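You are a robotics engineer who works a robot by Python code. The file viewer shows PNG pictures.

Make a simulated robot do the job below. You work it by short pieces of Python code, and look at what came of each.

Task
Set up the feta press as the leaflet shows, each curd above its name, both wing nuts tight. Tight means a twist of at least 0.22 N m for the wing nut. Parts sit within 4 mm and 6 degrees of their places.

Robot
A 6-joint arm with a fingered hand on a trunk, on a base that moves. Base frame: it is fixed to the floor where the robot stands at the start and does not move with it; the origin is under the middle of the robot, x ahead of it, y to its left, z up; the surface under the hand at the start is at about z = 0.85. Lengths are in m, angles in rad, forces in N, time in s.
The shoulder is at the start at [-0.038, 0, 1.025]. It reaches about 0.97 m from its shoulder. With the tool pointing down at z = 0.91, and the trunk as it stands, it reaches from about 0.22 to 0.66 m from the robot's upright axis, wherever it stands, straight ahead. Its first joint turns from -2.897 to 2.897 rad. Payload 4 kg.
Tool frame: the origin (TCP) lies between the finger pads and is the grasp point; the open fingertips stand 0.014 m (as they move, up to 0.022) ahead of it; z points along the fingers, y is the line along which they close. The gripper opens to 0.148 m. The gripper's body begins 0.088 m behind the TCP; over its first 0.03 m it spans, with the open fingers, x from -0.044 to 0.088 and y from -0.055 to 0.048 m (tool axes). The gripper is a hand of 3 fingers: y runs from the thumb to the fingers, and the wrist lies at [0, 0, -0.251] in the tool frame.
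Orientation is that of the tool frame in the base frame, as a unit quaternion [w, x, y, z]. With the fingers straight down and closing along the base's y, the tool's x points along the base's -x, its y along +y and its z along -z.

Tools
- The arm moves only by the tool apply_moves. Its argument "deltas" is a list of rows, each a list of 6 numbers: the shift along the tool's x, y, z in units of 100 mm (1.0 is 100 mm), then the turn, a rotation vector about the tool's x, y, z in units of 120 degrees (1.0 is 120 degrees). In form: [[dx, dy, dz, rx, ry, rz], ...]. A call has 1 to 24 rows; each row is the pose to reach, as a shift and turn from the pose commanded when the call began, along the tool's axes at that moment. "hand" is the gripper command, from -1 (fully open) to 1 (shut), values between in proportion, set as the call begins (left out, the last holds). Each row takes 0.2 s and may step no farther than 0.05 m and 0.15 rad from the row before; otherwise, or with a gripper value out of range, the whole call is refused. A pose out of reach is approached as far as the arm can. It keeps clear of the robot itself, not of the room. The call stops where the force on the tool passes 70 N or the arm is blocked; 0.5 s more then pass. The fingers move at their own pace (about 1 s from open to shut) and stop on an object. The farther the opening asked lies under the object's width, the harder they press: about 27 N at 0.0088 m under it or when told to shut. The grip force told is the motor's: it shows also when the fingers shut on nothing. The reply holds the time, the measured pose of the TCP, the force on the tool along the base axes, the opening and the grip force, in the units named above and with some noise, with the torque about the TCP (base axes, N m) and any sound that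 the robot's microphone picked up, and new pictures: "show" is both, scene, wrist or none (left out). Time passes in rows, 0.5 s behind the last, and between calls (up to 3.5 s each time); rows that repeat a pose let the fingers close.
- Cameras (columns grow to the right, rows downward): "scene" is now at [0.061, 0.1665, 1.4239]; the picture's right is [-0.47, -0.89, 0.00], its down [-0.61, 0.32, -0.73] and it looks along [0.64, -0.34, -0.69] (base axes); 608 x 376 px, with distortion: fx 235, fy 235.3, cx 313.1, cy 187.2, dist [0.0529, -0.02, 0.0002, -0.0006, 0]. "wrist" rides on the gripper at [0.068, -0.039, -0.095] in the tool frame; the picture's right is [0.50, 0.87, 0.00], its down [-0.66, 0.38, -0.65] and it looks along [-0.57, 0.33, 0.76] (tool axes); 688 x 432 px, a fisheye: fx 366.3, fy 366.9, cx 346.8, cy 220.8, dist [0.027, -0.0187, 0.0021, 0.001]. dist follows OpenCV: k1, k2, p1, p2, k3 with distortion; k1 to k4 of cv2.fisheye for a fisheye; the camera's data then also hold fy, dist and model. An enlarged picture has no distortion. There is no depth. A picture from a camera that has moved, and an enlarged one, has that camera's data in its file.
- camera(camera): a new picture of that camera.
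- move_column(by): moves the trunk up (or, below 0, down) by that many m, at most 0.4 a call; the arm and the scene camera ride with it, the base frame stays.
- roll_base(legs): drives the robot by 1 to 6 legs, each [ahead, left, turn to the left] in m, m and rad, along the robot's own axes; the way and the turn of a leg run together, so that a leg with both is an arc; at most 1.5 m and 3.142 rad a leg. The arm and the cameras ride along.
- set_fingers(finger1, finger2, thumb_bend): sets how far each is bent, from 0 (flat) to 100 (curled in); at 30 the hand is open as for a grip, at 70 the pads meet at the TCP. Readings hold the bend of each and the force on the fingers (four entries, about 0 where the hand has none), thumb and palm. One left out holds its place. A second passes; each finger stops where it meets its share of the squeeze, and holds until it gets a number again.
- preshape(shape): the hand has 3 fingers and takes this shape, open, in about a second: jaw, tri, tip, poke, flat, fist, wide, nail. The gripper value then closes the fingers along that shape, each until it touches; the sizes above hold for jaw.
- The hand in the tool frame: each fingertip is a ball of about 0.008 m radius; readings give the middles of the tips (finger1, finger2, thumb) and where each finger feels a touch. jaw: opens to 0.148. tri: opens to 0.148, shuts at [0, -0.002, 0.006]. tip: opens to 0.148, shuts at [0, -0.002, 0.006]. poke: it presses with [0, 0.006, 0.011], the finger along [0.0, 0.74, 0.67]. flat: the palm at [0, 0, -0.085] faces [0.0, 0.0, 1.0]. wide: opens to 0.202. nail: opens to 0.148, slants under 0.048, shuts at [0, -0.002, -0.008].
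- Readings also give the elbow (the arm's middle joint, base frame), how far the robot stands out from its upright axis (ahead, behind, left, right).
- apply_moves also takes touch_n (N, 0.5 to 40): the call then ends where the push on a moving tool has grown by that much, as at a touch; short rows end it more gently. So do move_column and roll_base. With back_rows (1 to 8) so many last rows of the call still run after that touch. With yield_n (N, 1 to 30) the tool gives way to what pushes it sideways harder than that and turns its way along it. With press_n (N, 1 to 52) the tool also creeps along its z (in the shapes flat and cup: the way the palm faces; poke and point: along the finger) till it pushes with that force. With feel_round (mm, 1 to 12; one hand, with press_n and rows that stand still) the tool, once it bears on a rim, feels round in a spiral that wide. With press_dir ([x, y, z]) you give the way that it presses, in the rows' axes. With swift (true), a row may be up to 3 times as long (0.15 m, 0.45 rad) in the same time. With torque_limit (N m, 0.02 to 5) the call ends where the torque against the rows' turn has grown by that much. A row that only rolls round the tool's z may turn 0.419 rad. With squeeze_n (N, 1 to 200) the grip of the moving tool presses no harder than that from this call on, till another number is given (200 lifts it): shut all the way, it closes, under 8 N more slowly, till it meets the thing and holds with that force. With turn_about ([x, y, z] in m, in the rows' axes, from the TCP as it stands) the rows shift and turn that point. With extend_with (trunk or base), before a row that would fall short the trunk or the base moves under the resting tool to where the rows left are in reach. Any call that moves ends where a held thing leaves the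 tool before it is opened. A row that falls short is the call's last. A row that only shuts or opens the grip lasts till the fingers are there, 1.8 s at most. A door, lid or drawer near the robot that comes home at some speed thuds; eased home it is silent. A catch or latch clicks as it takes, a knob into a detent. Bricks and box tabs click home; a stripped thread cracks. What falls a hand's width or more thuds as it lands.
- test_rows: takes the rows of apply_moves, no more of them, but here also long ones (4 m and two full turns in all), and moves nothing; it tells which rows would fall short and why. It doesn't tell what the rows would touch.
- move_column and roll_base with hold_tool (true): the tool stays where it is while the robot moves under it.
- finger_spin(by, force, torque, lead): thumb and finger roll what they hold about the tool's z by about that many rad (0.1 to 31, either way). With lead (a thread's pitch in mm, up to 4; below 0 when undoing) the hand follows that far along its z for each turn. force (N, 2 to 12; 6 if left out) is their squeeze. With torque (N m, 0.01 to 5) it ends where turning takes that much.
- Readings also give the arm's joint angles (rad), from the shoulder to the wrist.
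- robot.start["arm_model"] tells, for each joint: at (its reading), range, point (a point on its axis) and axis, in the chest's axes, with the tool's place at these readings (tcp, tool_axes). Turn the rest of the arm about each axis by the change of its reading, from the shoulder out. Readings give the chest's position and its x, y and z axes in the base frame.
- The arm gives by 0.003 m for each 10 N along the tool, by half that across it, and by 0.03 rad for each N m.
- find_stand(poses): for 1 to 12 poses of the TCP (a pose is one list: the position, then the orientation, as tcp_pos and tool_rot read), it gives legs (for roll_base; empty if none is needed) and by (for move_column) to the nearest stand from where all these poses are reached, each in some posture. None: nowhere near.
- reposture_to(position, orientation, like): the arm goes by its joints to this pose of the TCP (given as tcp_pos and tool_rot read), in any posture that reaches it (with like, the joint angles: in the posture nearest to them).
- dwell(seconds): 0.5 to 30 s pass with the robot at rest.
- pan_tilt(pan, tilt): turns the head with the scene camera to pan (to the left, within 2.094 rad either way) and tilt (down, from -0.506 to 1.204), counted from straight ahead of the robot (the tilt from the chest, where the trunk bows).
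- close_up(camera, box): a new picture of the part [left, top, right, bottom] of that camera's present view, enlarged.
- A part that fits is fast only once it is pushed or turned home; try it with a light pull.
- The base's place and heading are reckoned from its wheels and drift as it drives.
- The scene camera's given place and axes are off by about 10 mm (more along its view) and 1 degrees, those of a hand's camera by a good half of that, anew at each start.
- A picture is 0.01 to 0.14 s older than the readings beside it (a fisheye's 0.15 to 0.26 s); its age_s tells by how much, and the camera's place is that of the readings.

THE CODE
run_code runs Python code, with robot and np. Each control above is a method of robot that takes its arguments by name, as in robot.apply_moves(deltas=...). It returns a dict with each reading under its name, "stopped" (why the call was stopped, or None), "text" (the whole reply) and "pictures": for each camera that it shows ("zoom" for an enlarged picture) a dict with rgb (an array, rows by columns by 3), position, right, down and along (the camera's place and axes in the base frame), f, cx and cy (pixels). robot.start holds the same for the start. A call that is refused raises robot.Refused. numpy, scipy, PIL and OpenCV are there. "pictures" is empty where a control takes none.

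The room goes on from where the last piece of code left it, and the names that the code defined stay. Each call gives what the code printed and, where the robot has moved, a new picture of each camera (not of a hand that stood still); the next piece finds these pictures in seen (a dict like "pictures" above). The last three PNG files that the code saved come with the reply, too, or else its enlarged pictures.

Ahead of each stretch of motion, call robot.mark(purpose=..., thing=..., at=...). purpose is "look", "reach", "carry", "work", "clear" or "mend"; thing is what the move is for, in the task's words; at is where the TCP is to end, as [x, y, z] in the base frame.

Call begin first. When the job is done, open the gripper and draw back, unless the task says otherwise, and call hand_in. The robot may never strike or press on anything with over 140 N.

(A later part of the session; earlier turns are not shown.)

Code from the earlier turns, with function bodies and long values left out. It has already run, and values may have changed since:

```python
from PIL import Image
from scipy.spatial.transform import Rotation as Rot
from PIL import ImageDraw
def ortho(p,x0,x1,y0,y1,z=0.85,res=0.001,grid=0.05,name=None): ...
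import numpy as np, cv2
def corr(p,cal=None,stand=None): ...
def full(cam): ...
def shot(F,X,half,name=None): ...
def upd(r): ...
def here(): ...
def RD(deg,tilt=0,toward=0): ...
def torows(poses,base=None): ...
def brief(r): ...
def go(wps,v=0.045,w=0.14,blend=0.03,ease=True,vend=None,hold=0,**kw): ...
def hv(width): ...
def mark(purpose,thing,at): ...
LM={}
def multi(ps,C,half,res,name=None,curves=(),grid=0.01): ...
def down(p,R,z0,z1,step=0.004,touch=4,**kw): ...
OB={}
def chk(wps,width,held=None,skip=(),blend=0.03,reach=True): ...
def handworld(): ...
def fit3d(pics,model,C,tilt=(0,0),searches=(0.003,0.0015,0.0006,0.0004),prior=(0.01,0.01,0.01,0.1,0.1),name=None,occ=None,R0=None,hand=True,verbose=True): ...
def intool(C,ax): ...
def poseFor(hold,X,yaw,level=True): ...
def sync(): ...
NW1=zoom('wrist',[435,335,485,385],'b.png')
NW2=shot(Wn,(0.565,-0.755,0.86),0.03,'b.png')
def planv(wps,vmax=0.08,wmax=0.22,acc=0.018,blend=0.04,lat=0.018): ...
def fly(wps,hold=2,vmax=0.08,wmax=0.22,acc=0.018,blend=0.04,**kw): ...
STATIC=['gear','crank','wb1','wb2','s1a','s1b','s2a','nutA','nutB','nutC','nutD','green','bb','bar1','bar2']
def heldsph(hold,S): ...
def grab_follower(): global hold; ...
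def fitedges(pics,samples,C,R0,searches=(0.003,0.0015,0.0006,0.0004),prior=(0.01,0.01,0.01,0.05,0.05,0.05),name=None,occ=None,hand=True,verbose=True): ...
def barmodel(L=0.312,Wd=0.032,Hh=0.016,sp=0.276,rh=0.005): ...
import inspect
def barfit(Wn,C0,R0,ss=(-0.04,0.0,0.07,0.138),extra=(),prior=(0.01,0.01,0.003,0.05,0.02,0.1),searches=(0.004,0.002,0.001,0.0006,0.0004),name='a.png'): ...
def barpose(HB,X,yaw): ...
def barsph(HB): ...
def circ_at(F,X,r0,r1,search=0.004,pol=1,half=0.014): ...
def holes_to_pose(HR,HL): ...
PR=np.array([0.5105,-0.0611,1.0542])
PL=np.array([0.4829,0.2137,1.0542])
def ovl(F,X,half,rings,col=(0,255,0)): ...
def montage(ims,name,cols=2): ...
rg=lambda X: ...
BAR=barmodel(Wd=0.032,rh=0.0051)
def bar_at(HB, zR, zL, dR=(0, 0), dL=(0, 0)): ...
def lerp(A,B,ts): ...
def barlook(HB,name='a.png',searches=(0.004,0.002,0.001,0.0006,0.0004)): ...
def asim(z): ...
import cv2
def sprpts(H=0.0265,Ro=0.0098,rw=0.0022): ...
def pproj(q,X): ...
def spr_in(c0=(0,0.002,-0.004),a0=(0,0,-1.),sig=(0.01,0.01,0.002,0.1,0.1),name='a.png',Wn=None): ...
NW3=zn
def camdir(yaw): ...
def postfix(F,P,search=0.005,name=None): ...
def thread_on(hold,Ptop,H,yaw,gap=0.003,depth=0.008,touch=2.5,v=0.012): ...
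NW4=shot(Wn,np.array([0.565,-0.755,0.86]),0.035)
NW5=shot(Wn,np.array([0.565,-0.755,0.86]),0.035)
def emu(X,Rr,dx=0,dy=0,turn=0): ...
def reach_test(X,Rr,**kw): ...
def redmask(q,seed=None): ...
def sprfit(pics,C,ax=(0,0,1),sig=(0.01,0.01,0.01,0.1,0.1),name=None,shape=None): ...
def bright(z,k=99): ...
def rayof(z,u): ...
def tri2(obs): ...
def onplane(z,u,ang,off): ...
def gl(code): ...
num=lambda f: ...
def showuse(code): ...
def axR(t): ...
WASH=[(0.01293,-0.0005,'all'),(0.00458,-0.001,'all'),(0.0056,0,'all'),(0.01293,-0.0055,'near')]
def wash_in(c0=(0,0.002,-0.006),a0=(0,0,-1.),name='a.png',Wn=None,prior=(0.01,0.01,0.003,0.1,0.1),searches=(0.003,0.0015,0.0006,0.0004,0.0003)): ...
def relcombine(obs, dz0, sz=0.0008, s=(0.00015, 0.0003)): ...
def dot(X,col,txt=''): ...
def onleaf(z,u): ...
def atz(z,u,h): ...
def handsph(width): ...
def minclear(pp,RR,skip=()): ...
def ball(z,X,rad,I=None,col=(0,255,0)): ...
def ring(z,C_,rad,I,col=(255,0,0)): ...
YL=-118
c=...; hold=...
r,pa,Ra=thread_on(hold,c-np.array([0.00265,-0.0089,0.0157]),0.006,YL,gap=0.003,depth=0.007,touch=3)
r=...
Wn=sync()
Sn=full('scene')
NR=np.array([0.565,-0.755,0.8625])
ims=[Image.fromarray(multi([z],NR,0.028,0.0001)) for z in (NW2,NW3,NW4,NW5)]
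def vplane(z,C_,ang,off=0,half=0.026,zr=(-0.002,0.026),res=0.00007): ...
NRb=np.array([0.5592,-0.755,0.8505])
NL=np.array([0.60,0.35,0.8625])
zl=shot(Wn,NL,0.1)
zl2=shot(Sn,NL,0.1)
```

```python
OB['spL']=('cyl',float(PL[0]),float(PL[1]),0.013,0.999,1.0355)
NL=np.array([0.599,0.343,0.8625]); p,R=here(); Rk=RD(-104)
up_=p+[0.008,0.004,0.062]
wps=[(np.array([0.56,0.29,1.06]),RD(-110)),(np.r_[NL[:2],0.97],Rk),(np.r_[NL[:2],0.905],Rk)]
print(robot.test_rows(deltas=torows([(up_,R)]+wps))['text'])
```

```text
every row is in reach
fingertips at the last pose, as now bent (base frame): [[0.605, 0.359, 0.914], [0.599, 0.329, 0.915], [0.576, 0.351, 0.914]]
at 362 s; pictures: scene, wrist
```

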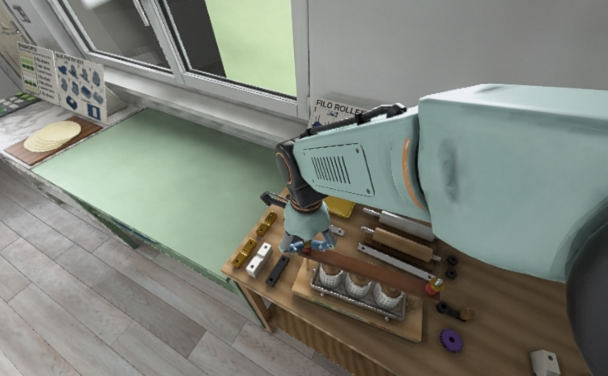

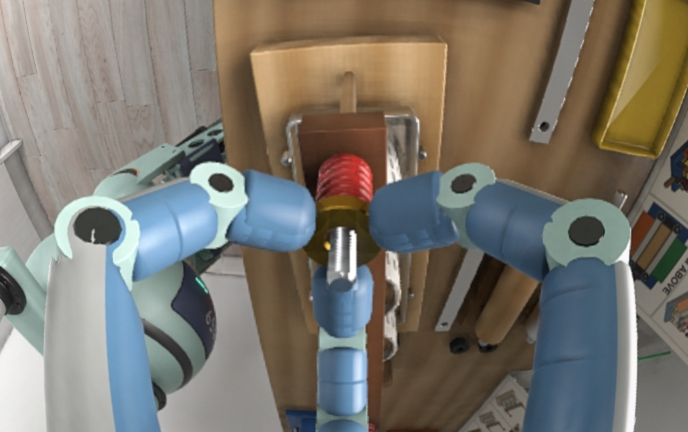

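```python
mark('clear','washer',up_)
r=fly([(p+[0,0,0.04],R),(up_,RD(-116))],hold=0,pre=1,hand=hv(0.038))
mark('reach','wing nut',np.r_[NL[:2],0.866])
r=upd(robot.preshape(shape='tip')); brief(r)
wps[0]=(np.array([0.565,0.30,1.07]),RD(-110)); chk(wps,0.08)
r=fly(wps,hold=2,hand=hv(0.040)); print(r['fingertips'])
Wn=sync(); Sn=full('scene'); p,R=here(); zn=shot(Wn,NL,0.03); zs=shot(Sn,NL,0.03)
montage([Image.fromarray(multi([z],NL,0.028,0.0001)) for z in (zn,zs)],'a.png',2)
q=corr(Wn); I=ortho(q,0.52,0.68,0.26,0.43,z=0.8685,res=0.0002,grid=0.01); I.save('b.png')
```

```text
rows 5 k 1 t364.2 p[0.4913 0.2178 1.0913] yaw-116.3 tilt0.3 F[-0.1, 0.4, 0.2] M[-0.01, 0.02, -0.02] w0.0371 ff0.0 [0.0, 0.1, 0.0, 0.0, 0.0, 0.0] stop=None joints allow a turn about the tool's z of: [1.571, -4.363]
t365.1 p[0.4914 0.2178 1.0911] yaw-116.3 tilt0.3 F[0.8, 0.0, 0.8] M[0.0, -0.02, -0.02] w0.1439 ff0.0 [0.0, 0.0, 0.1, 0.1, 0.0, 0.1] stop=None
clear mm (of 36): {}
every row is in reach
rows 11 k 1 t367.5 p[0.5984 0.3417 0.9051] yaw-103.9 tilt0.2 F[0.5, -0.2, 0.9] M[-0.03, -0.01, 0.0] w0.0403 ff0.1 [0.0, 0.1, 0.0, 0.0, 0.0, 0.0] stop=None mean force: [0.32, -0.09, -0.21] joints allow a turn about the tool's z of: [1.745, -4.189]
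[[0.0206, 0.0114, 0.0057], [-0.0193, 0.0112, 0.0048], [-0.0004, -0.0263, 0.0053]]
at 368 s; pictures: scene, wrist, a.png, b.png
```

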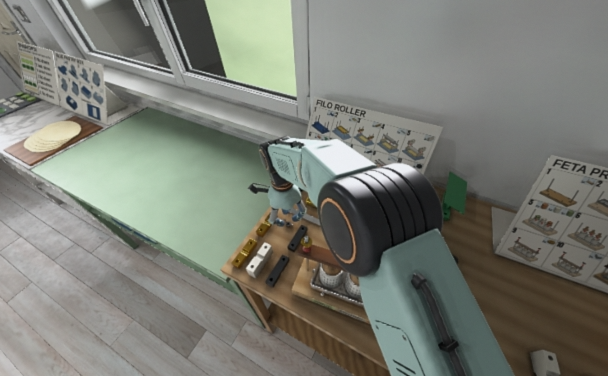

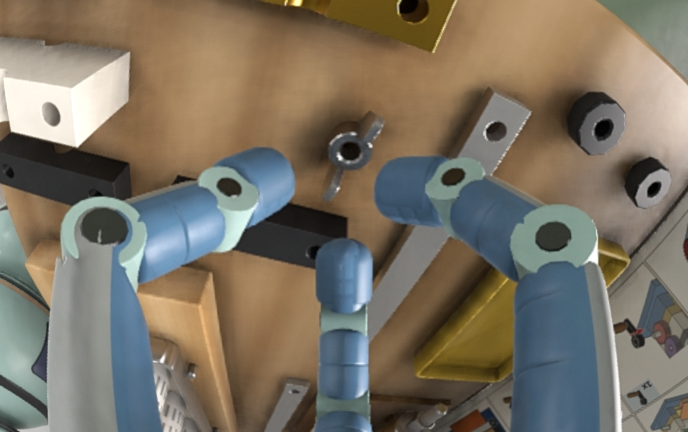

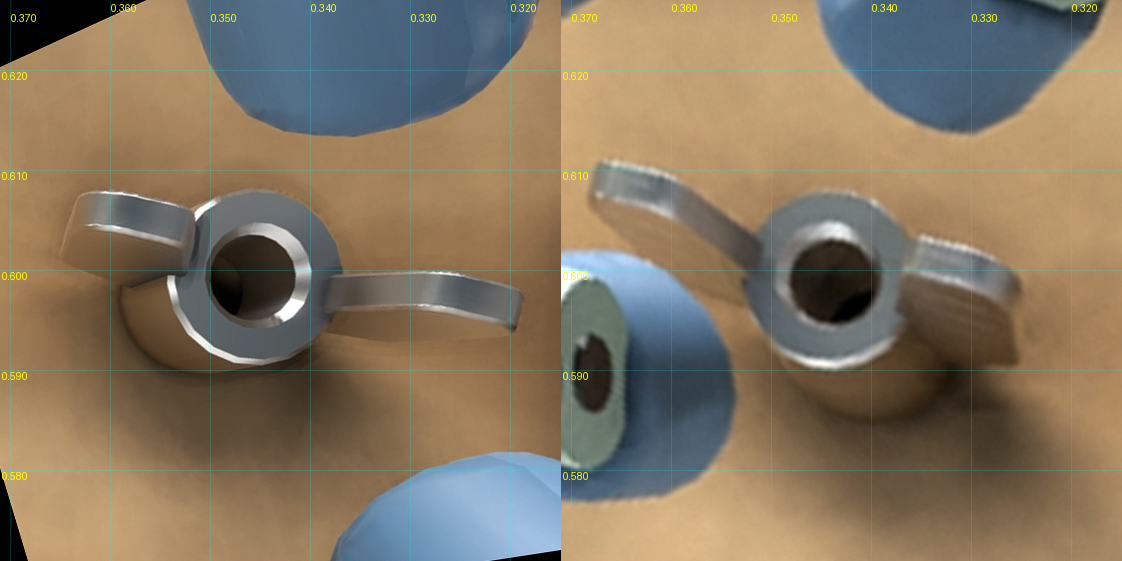

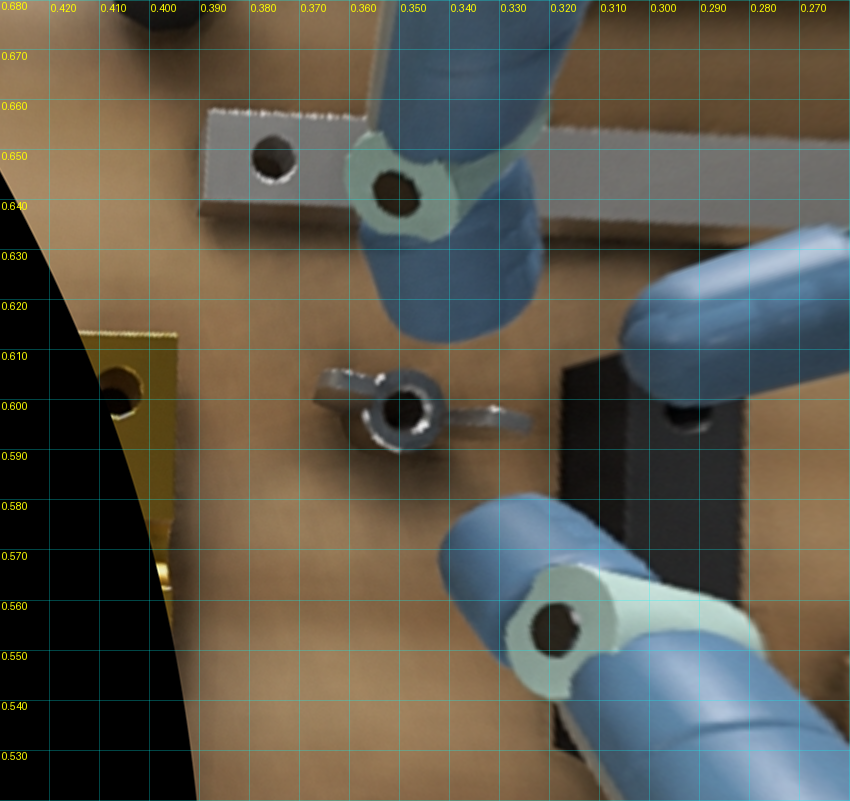

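```python
print(type(BAR[3]),BAR[3][:2] if not isinstance(BAR[3],np.ndarray) else (BAR[3].dtype,BAR[3][:3]))
def nutmodel():
    P=[];T_=[];N_=[];Lb=[]
    def add(p_,t_,n1,n2,l): P.append(p_);T_.append(t_);N_.append([n1,n2]);Lb.append(l)
    up=[0,0,1.]
    for th in np.linspace(0,2*np.pi,60,endpoint=False):
        e=np.array([np.cos(th),np.sin(th),0]); t_=[-e[1],e[0],0]
        add(e*0.0053,t_,up,up,'ch'); add(e*0.0042+[0,0,-0.0011],t_,up,up,'bore')
        if abs(e[1])>0.35: add(e*0.00845+[0,0,-0.0005],t_,up,e,'top'); add(e*0.00845+[0,0,-0.0115],t_,e,e,'bot')
    O=np.array([(8.5,3.2),(17.3,6.2),(21,19),(20.3,21),(18,21.6),(12.5,21.6),(11.2,20.7),(7,12.2)])*1e-3-[0,0.012]
    for sg in (1,-1):
        for i in (0,1,4,6):
            a_,b_=O[i],O[i+1]; d_=(b_-a_)/np.linalg.norm(b_-a_); n_=np.array([d_[1],-d_[0]])
            for t in np.linspace(0.15,0.85,max(4,int(np.linalg.norm(b_-a_)/0.001))):
                s_,h_=a_+(b_-a_)*t
                for f_ in (1,-1): add([sg*s_,f_*0.0016,h_],[sg*d_[0],0,d_[1]],[0,f_,0],[sg*n_[0],0,n_[1]],f'w{i}')
    return np.array(P,float),np.array(T_,float),np.array(N_,float),(np.array(Lb) if isinstance(BAR[3],np.ndarray) else Lb)
NUT=nutmodel()
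Rz=lambda a_:Rot.from_euler('z',a_,degrees=True).as_matrix()
cn,Rn=fitedges([zn],NUT,np.array([0.5994,0.345,0.8625]),Rz(76.5),searches=(0.001,0.0006,0.0004,0.0003),prior=(0.01,0.01,0.003,0.02,0.02,0.1),name='a.png')
print(R.T@(cn-p),np.degrees(np.arctan2(Rn[1,0],Rn[0,0])))
cs,Rs=fitedges([zs],NUT,np.array([0.5994,0.3438,0.8625]),Rz(76.5),searches=(0.001,0.0006,0.0004),prior=(0.01,0.01,0.0003,0.01,0.01,0.1),name='b.png'); print(np.degrees(np.arctan2(Rs[1,0],Rs[0,0])))
```

```text
<class 'numpy.ndarray'> (dtype('<U4'), array(['t1', 'b1', 't1'], dtype='<U4'))
fit [0.5992 0.346  0.8639] rot deg [-0.12  0.06  0.38] n 244 med mm 0.05 {(0, 'bore'): (60, 0.04), (0, 'bot'): (16, 0.0), (0, 'ch'): (60, -0.06), (0, 'top'): (42, 0.07), (0, 'w0'): (8, -0.11), (0, 'w1'): (13, -0.06), (0, 'w4'): (20, -0.02), (0, 'w6'): (25, -0.01)}
[0.00349906 0.0007463  0.04057711] 76.87794866786338
fit [0.5995 0.3443 0.8625] rot deg [ 0.15 -0.08  1.59] n 263 med mm 0.12 {(0, 'bore'): (60, -0.0), (0, 'bot'): (17, -0.24), (0, 'ch'): (56, -0.06), (0, 'top'): (46, 0.07), (0, 'w0'): (12, -0.03), (0, 'w1'): (26, 0.22), (0, 'w4'): (19, -0.02), (0, 'w6'): (27, -0.21)}
78.09479839127326
at 368 s; pictures: a.png, b.png
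```

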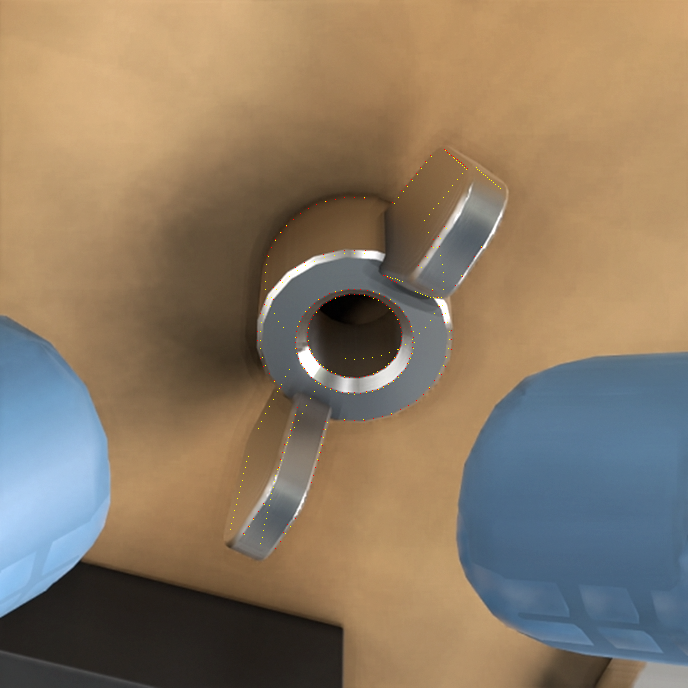

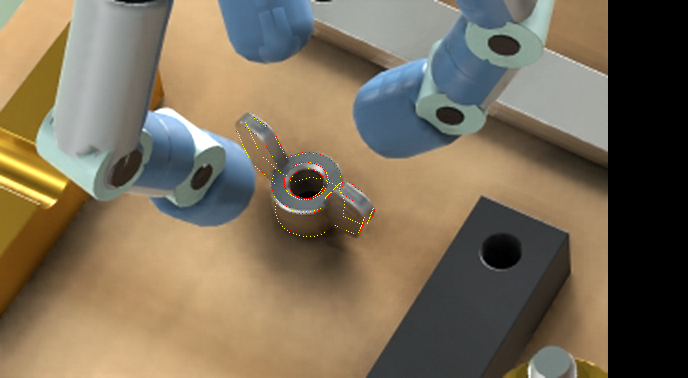

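```python
def nut_in(c0,Q0,name='a.png',Wn=None,prior=(0.01,0.01,0.003,0.1,0.1,0.1),searches=(0.002,0.001,0.0006,0.0004,0.0003)):
    Wn=sync() if Wn is None else Wn; p,R=here(); C_=p+R@np.array(c0); z=shot(Wn,C_,0.028)
    c,Rr=fitedges([z],NUT,C_,R@Q0,searches=searches,prior=prior,name=name,verbose=False); h=(R.T@(c-p),R.T@Rr)
    print('nut',c.round(4),'up',Rr[:,2].round(3),'wing deg',round(float(np.degrees(np.arctan2(Rr[1,0],Rr[0,0]))),1),'| in tool',h[0].round(4),'up',h[1][:,2].round(3),'wing',h[1][:,0].round(3)); return Wn,c,Rr,h
cn2=cn+(cn-corr(zn)['position'])*((0.8628-cn[2])/(cn[2]-corr(zn)['position'][2]))
Rk=RD(77.2-180)
r=go([(cn2-Rk@[0,-0.002,0.02],Rk),(cn2-Rk@[0,-0.002,0.0032],Rk)],v=0.018,hold=2,blend=0.008); print(r['fingertips'],r['finger forces'])
Wn,c,Rn,hn=nut_in((0,-0.002,0.0032),Rk.T@Rz(77.2),prior=(0.01,0.01,0.003,0.02,0.02,0.1))
```

```text
t369.0 p[0.6037 0.3447 0.8653] yaw-102.8 tilt0.1 F[-0.3, 0.3, -0.1] M[0.01, 0.01, -0.01] w0.0394 ff0.1 [0.0, 0.2, 0.1, 0.0, 0.0, 0.0] stop=None mean force: [0.26, 0.15, 0.26] touch: [-, [-0.0422, 0.0194, -0.0021], -] joints allow a turn about the tool's z of: [1.745, -4.189]
[[0.024, 0.0139, 0.0054], [-0.024, 0.0137, 0.0059], [-0.0006, -0.0283, 0.0066]] [0.0, 0.2, 0.1, 0.0, 0.0, 0.0]
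nut [0.5981 0.3458 0.8648] up [-0.003  0.01   1.   ] wing deg 75.2 | in tool [ 0.0012 -0.0027  0.0025] up [ 0.012 -0.003 -1.   ] wing [0.999 0.036 0.011]
at 369 s; pictures: scene, wrist, a.png
```

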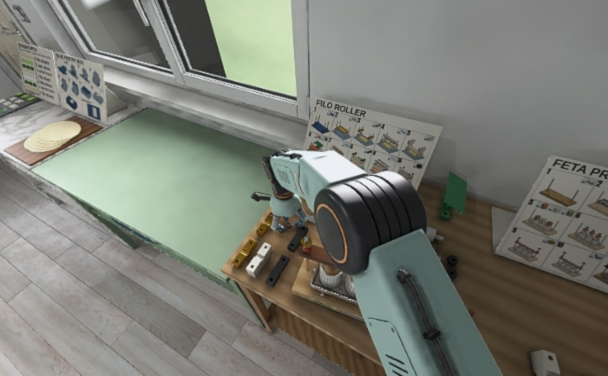

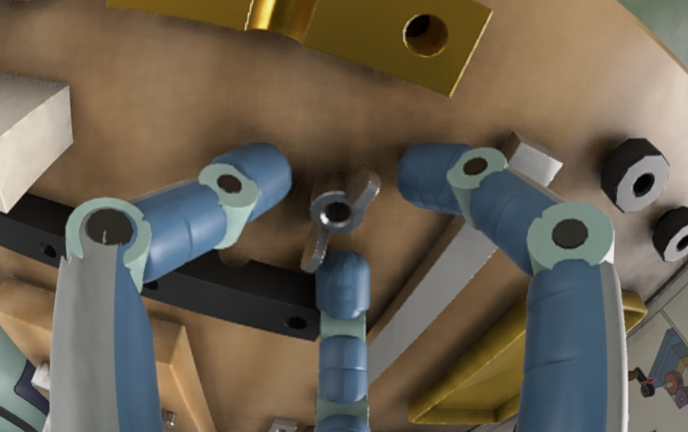

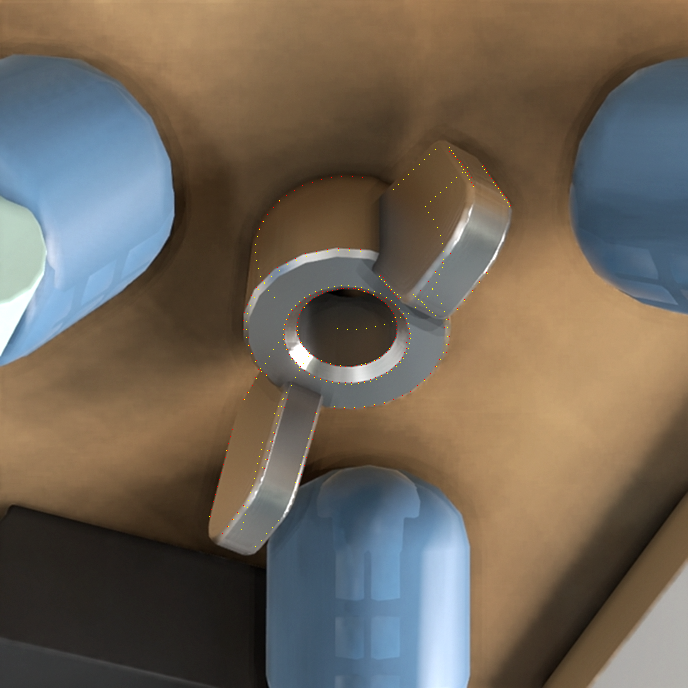

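```python
p,R=here(); pt=p+R@np.array([0.0012,-0.002,0]); Rt=Rz(-1.5)@R
r=upd(robot.apply_moves(deltas=torows([(pt,Rt)]*6),hand=1,squeeze_n=14)); brief(r); print(r['fingertips'],r['finger forces'],r['bend'])
Wn,c,Rn,hn=nut_in((0,0.0,0.0025),hn[1],searches=(0.003,0.002,0.001,0.0006,0.0004,0.0003))
Sn=full('scene'); q,f=circ_at(Sn,LM['bb'],0.004,0.0052,search=0.003); print('bb',((f['X']-LM['bb'])*1e3).round(1),round(f['score'],2))
```

```text
t370.7 p[0.6    0.3456 0.8665] yaw-104.2 tilt0.1 F[0.6, 0.3, -0.3] M[0.03, -0.04, 0.02] w0.0135 ff10.2 [7.9, 8.2, 0.0, 0.0, 9.5, 0.0] stop=None mean force: [0.18, 0.15, 0.21] touch: [[0.0081, 0.0041, 0.0061], [-0.0074, 0.0051, 0.0055], [-0.0001, -0.0088, 0.0067]] joints allow a turn about the tool's z of: [1.745, -4.189]
[[0.0119, 0.0079, 0.0068], [-0.0118, 0.0095, 0.0048], [-0.0001, -0.0143, 0.0062]] [7.9, 8.2, 0.0, 0.0, 9.5, 0.0] [67.0, 67.0, 66.0]
nut [0.5959 0.3462 0.8634] up [0.023 0.015 1.   ] wing deg 75.0 | in tool [ 0.0011 -0.0025  0.0021] up [ 0.022  0.019 -1.   ] wing [1.    0.013 0.023]
bb [-0.3 -2.6  0. ] 0.92
at 371 s; pictures: scene, wrist, a.png
```

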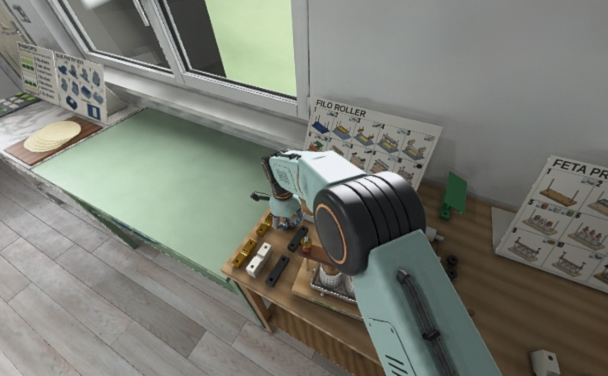

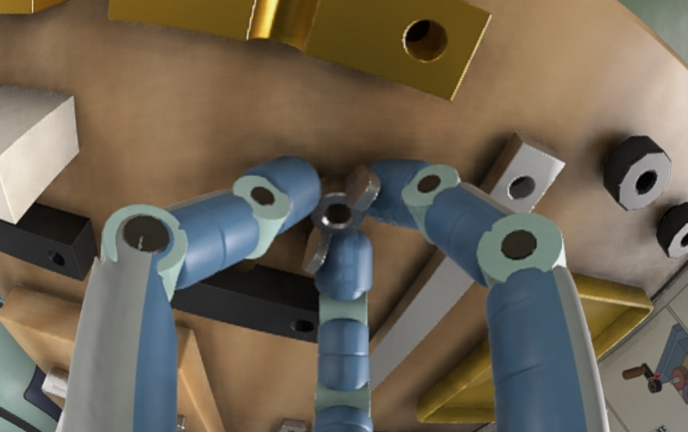

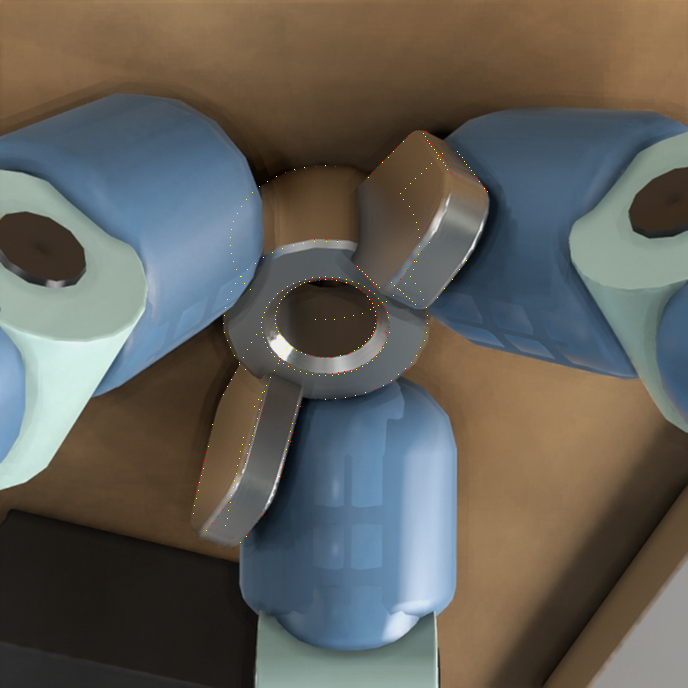

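```python
STATIC[:]=[k for k in STATIC if k!='bb']
hold=(hn[0],hn[1][:,2]); YN=122
SN=np.array([[0,0,0.006,0.009],[0.014,0,0,0.009],[-0.014,0,0,0.009]])
p,R=here(); pe,Re=poseFor(hold,PL+[0,0,0.012+0.010]-camdir(YN)*0.010,YN)
wps=[(p+[0,0,0.05],R),(np.array([0.595,0.335,1.0]),RD(-50)),(np.array([0.565,0.30,1.09]),RD(20)),(pe+[0.02,0.02,0.025],RD(95)),(pe,Re)]
chk(wps,0.0135,held=heldsph(hold,SN)); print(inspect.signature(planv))
```

```text
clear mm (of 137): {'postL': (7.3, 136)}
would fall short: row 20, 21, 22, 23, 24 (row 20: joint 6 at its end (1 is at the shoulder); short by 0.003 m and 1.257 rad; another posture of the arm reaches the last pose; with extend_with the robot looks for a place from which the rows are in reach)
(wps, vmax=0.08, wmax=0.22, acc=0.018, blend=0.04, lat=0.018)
at 371 s; pictures: scene, wrist
```

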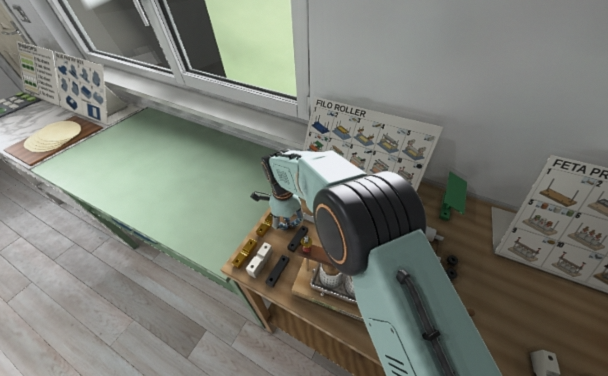

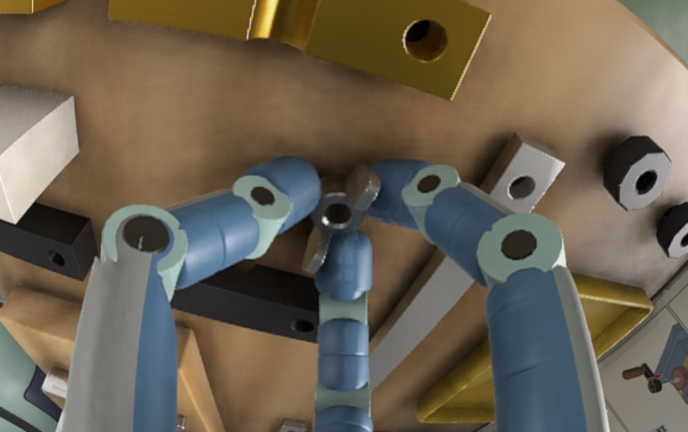

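```python
_torows=torows
def torows(poses,*a_,**k_):
    rows=[list(x) for x in _torows(poses,*a_,**k_)]; prev=np.zeros(3); U=2*np.pi/3
    for row in rows:
        v=np.array(row[3:])*U; n=np.linalg.norm(v)
        if n>1e-9: v=min((v*(1+k*2*np.pi/n) for k in (-1,0,1)),key=lambda w:np.linalg.norm(w-prev))
        prev=v; row[3:]=[float(x) for x in v/U]
    return rows
chk(wps,0.0135,held=heldsph(hold,SN)); ps_=planv(wps,wmax=0.26); print(len(ps_)); print(np.round(torows(ps_),2)[-8:])
```

```text
clear mm (of 137): {'postL': (7.3, 136)}
every row is in reach
22
[[-0.95 -0.52 -2.32  0.    0.   -1.39]
 [-1.1  -0.63 -2.35  0.    0.   -1.51]
 [-1.24 -0.73 -2.37  0.    0.   -1.62]
 [-1.35 -0.8  -2.32  0.01  0.   -1.71]
 [-1.43 -0.85 -2.24  0.02  0.01 -1.78]
 [-1.48 -0.88 -2.19  0.02  0.01 -1.84]
 [-1.52 -0.9  -2.15  0.03  0.01 -1.87]
 [-1.54 -0.91 -2.13  0.03  0.01 -1.89]]
at 371 s; pictures: scene, wrist
```

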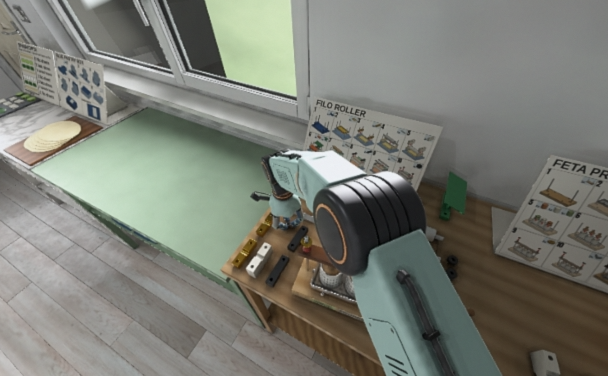

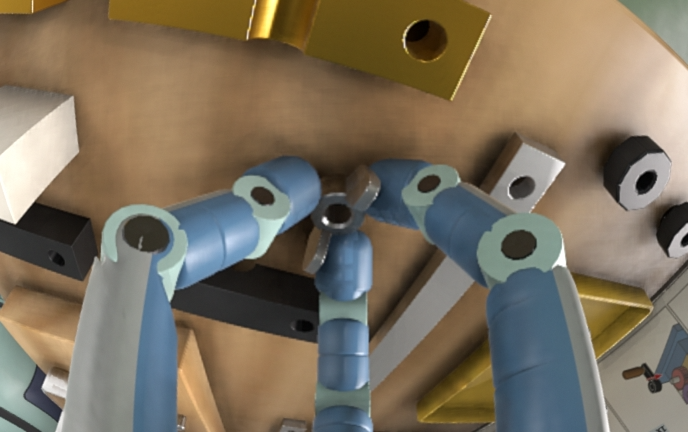

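```python
mark('carry','wing nut',np.r_[PL[:2],1.068])
r=fly(wps,hold=2,wmax=0.26); print(r['fingertips'],r['finger forces'],r['joint angles'])
Wn,c,Rn,hn=nut_in(hn[0],hn[1]); Sn=full('scene'); fw=postfix(Wn,PL)
zs=shot(Sn,c-[0,0,0.01],0.025); zw=shot(Wn,PL+[0,0,0.005],0.02)
montage([fw['img'].resize((376,376)),asim(zs),asim(zw)],'b.png',2)
```

```text
rows 24 k 1 t375.6 p[0.4731 0.2202 1.0782] yaw121.9 tilt1.7 F[0.0, 0.2, -1.0] M[0.04, 0.04, -0.03] w0.013 ff13.9 [12.6, 13.0, 0.0, 0.0, 15.0, 0.0] stop=None mean force: [0.17, -0.05, -0.23] touch: [[0.0081, 0.0039, 0.0058], [-0.0072, 0.0048, 0.0057], [0.0003, -0.0091, 0.0055]] joints allow a turn about the tool's z of: [5.585, -0.349]
[[0.0116, 0.0064, 0.0054], [-0.0107, 0.0071, 0.0059], [-0.0001, -0.0143, 0.0062]] [12.6, 13.0, 0.0, 0.0, 15.0, 0.0] [-0.897, 0.25, 0.0, 1.742, -0.131, 1.096, -2.653]
nut [0.4749 0.2199 1.078 ] up [0.022 0.028 0.999] wing deg -56.8 | in tool [ 0.0017 -0.0014  0.0017] up [ 0.009 -0.014 -1.   ] wing [ 1.    -0.022  0.009]
post seen [-1.12  0.76  0.  ] 0.00296 0.67
at 376 s; pictures: scene, wrist, a.png, b.png
```

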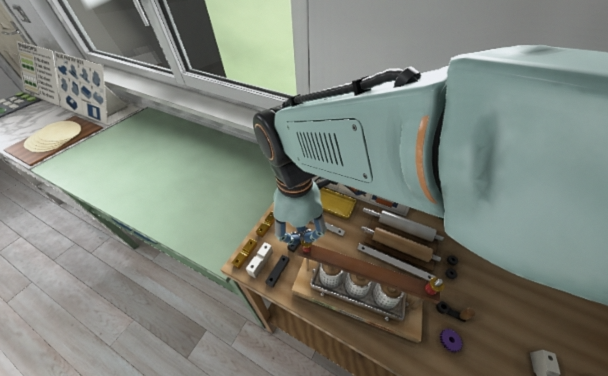

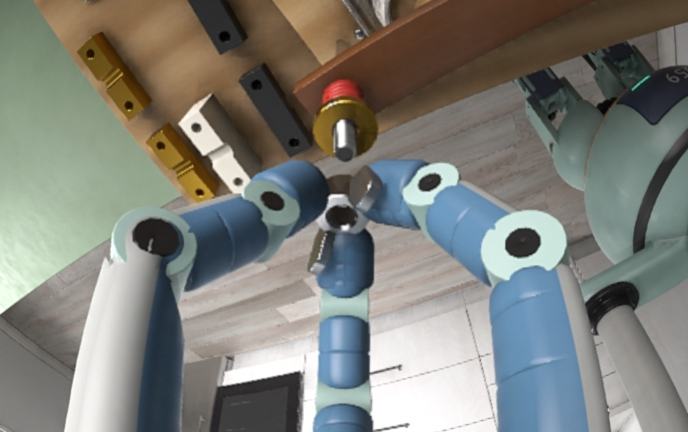

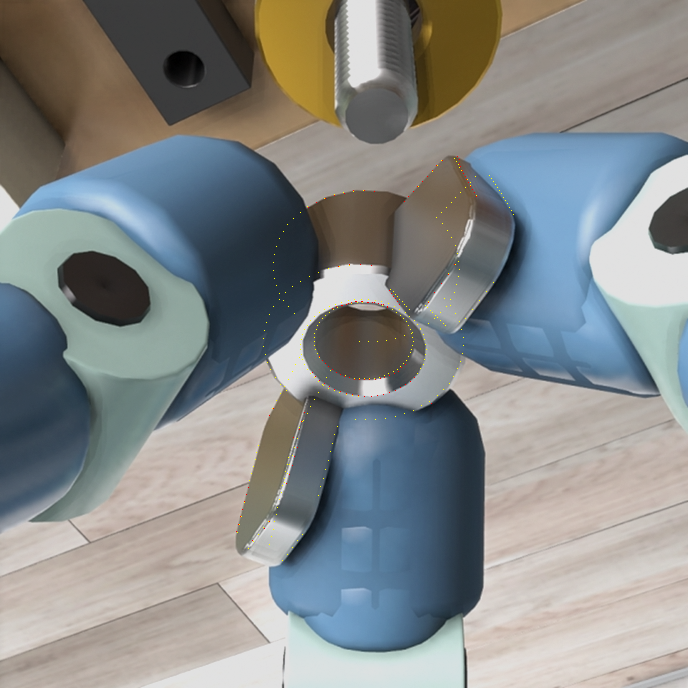

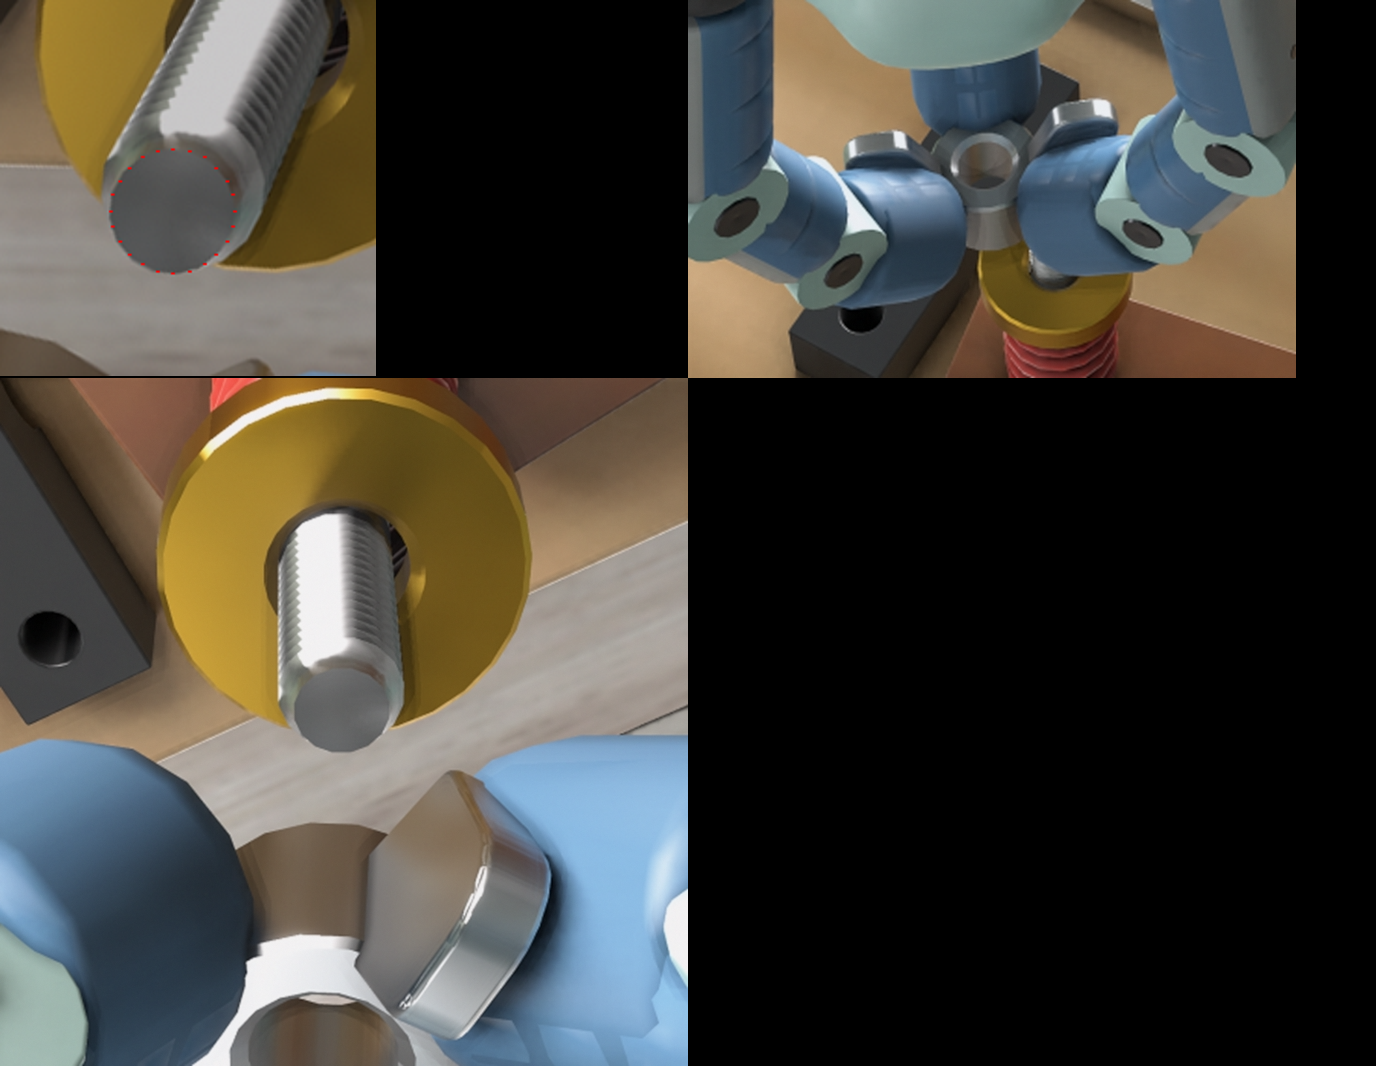

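```python
cs,Rs=fitedges([zs],NUT,c-(fw['X']-PL),Rn,searches=(0.0015,0.001,0.0006,0.0004),prior=(0.01,0.01,0.0001,0.02,0.02,0.05),name='a.png'); print(Rs[:,2].round(3),Rn[:,2].round(3))
cwv,aw=fit3d([shot(Sn,np.r_[PL[:2],1.035],0.02)],WASH,np.r_[PL[:2],1.0352],searches=(0.0015,0.001,0.0006,0.0004),prior=(0.01,0.01,0.0001,0.01,0.01))
cww,aw=fit3d([shot(Wn,np.r_[PL[:2],1.035],0.02)],WASH,np.r_[fw['X'][:2],1.0352],searches=(0.0015,0.001,0.0006,0.0004),prior=(0.01,0.01,0.003,0.05,0.05)); print('washer (wrist) - post',((cww-fw['X'])*1e3).round(1))
d=relcombine([(corr(Wn)['position'],c,fw['X']),(corr(Sn)['position'],cs,PL)],c[2]-PL[2]-0.001,sz=0.0015)
```

```text
fit [0.476  0.2201 1.078 ] rot deg [ 0.02 -0.04 -0.17] n 56 med mm 0.14 {(0, 'bore'): (22, 0.06), (0, 'ch'): (21, 0.09), (0, 'top'): (3, -0.02), (0, 'w6'): (10, -0.01)}
[0.022 0.028 0.999] [0.022 0.028 0.999]
fit [0.4827 0.2136 1.0352] tilt deg [ 0.  -0.1] n 188 med mm 0.05 {('s', 0): (56, 0.02), ('s', 1): (49, 0.0), ('s', 2): (41, -0.17), ('s', 3): (42, 0.01)}
fit [0.4813 0.2141 1.0354] tilt deg [-0.3 -0.2] n 282 med mm 0.03 {('w', 0): (87, 0.01), ('w', 1): (82, -0.02), ('w', 2): (75, -0.02), ('w', 3): (38, -0.01)}
washer (wrist) - post [ -0.4  -0.4 -18.8]
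each [[-6.9, 5.5, 23.8], [-6.9, 6.4, 23.8]] -> [-7.    5.71 23.65]
at 376 s; pictures: a.png
```

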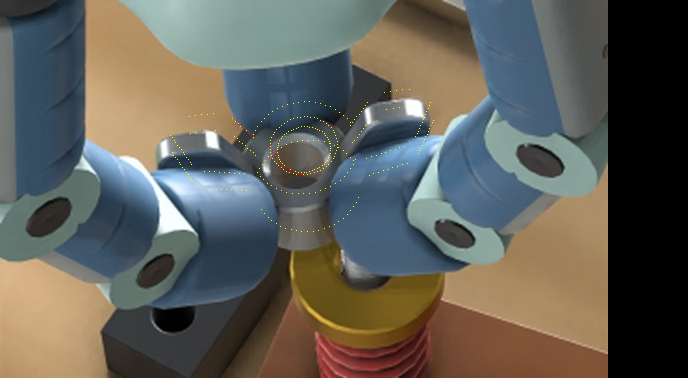

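```python
ow=corr(Wn)['position']; c2=c+(c-ow)*(-0.0018/(c[2]-ow[2]))
cs,Rs=fitedges([zs],NUT,c2-(fw['X']-PL),Rn,searches=(0.0012,0.0008,0.0005,0.0004),prior=(0.01,0.01,0.0001,0.02,0.02,0.05),name='a.png'); print(Rs[:,2].round(3))
d=relcombine([(ow,c,fw['X']),(corr(Sn)['position'],cs,PL)],c[2]-PL[2]-0.001,sz=0.0015)
```

```text
fit [0.474  0.2204 1.0762] rot deg [ 0.01 -0.07  0.01] n 62 med mm 0.08 {(0, 'bore'): (34, 0.08), (0, 'ch'): (20, -0.06), (0, 'top'): (8, -0.09)}
[0.021 0.028 0.999]
each [[-6.9, 5.5, 23.8], [-8.9, 6.7, 22.0]] -> [-8.65  6.47 21.42]
at 376 s; pictures: a.png
```

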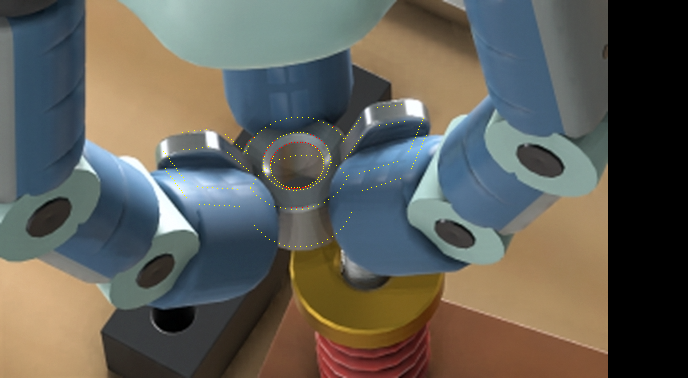

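```python
NUT=(NUT[0]*1.022,)+NUT[1:]; HN=0.0122
ct=c+(c-ow)*(-0.0023/(c[2]-ow[2])); hold=intool(ct,Rn[:,2]); print(hold); hn=(hold[0],hn[1])
r,pa,Ra=thread_on(hold,ct-d,HN,YN,gap=0.003,depth=0.007,touch=3); print(r['text'])
```

```text
(array([-0.00003476, -0.00043403,  0.00402627]), array([ 0.00872898, -0.01400145, -0.99986387]))
t377.6 p[0.4809 0.2133 1.0632] yaw121.9 tilt1.0 F[0.4, 0.3, -0.3] M[0.0, 0.03, -0.02] w0.0129 ff13.5 [12.2, 13.4, 0.0, 0.0, 15.0, 0.1] stop=None touch: [[0.008, 0.0038, 0.0064], [-0.0081, 0.0038, 0.0058], [0.0011, -0.0088, 0.0066]] joints allow a turn about the tool's z of: [5.585, -0.349]
aim z [0.4814 0.2141 1.0634] touch would be at z 1.0704
t: 377.6
tcp_pos: [0.4757, 0.2179, 1.0632]
tool_rot: [0.0, 0.876, -0.483, 0.009]
wrist_force: [0.4, 0.3, -0.3]
moment: [0.0, 0.03, -0.02]
width: 0.0129
finger_force: 13.5
shape: tip
bend: [67.0, 67.0, 66.0]
finger forces: [12.2, 13.4, 0.0, 0.0, 15.0, 0.1]
fingertips: [[0.0116, 0.0064, 0.0054], [-0.0118, 0.0068, 0.0065], [-0.0001, -0.0143, 0.0062]]
touch: [[0.008, 0.0038, 0.0064], [-0.0081, 0.0038, 0.0058], [0.0011, -0.0088, 0.0066]]
joint angles: [-0.874, 0.246, 0.0, 1.796, -0.143, 1.014, -2.662]
elbow: [0.3054, -0.0472, 1.4642]
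joints allow a turn about the tool's z of: [5.585, -0.349]
trunk travel left (down, up): [-0.274, 0.043]
robot x, y, heading: [0.213, -0.1535, 0.097]
stands out: [0.389, 0.279, 0.406, 0.26]
chest position: [0.1586, -0.1599, 1.1281]
chest axes: [[0.9863, 0.0967, -0.1335], [-0.0976, 0.9952, 0.0], [0.1329, 0.0131, 0.991]]
head pan, tilt: [0.349, 0.85]
at 378 s; pictures: scene, wrist
```

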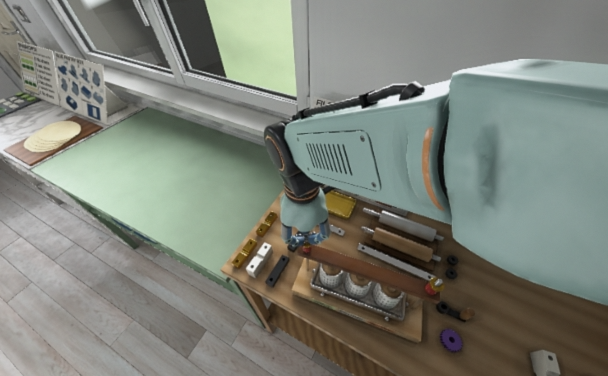

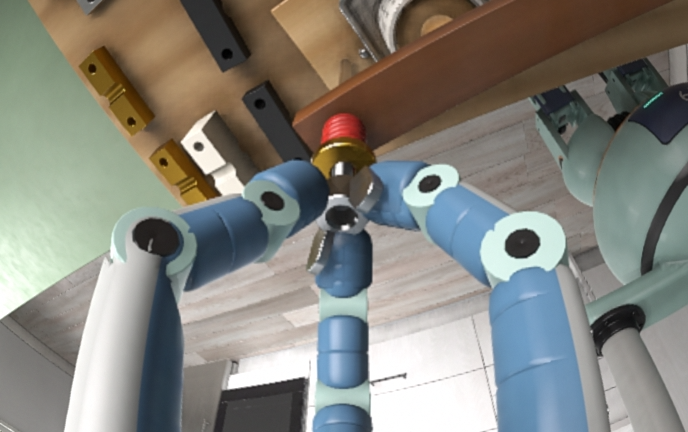

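```python
p,R=here()
r=down(p,R,p[2]-0.002,1.0525,step=0.002,touch=3); print(r['text'][:300])
Wn,c,Rn,h2=nut_in(hn[0],hn[1]); Sn=full('scene')
montage([asim(shot(Sn,np.r_[PL[:2],1.04],0.025)),asim(shot(Wn,np.r_[PL[:2],1.042],0.018))],'b.png',2)
```

```text
t379.3 p[0.4821 0.2133 1.057 ] yaw121.9 tilt1.0 F[0.2, 1.2, 1.6] M[0.01, 0.01, -0.03] w0.0128 ff13.6 [13.4, 14.3, 0.0, 0.1, 16.4, 0.0] stop=stopped in row 6: the force on the tool changed by as much as was asked; the commanded pose now lies on the row's line, as far along as the tool got touch: [[0.0084, 0.0046, 0.0058], [-0.0068, 0.0045, 0.0047], [0.0002, -0.0093, 0.0069]] joints allow a turn about the tool's z of: [5.585, -0.349] stopped in row 6: the force on the tool changed by as much as was asked; the commanded pose now lies on the row's line, as far along as the tool got
t: 379.3
tcp_pos: [0.4769, 0.2179, 1.057]
tool_rot: [-0.001, 0.876, -0.483, 0.009]
wrist_force: [0.2, 1.2, 1.6]
moment: [0.01, 0.01, -0.03]
width: 0.0128
finger_force: 13.6
shape: tip
bend: [67.0, 68.0, 66.0]
finger forces: [13.4, 14.3, 0.0, 0.1, 16.4, 0.0]
fingertips: [[0.0127, 0.0056, 0.0066], [-0
nut [0.4812 0.214  1.053 ] up [ 0.008 -0.027  1.   ] wing deg -56.8 | in tool [ 0.0006 -0.0006  0.0036] up [ 0.042 -0.003 -0.999] wing [ 0.999 -0.024  0.042]
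at 379 s; pictures: scene, wrist, a.png, b.png
```

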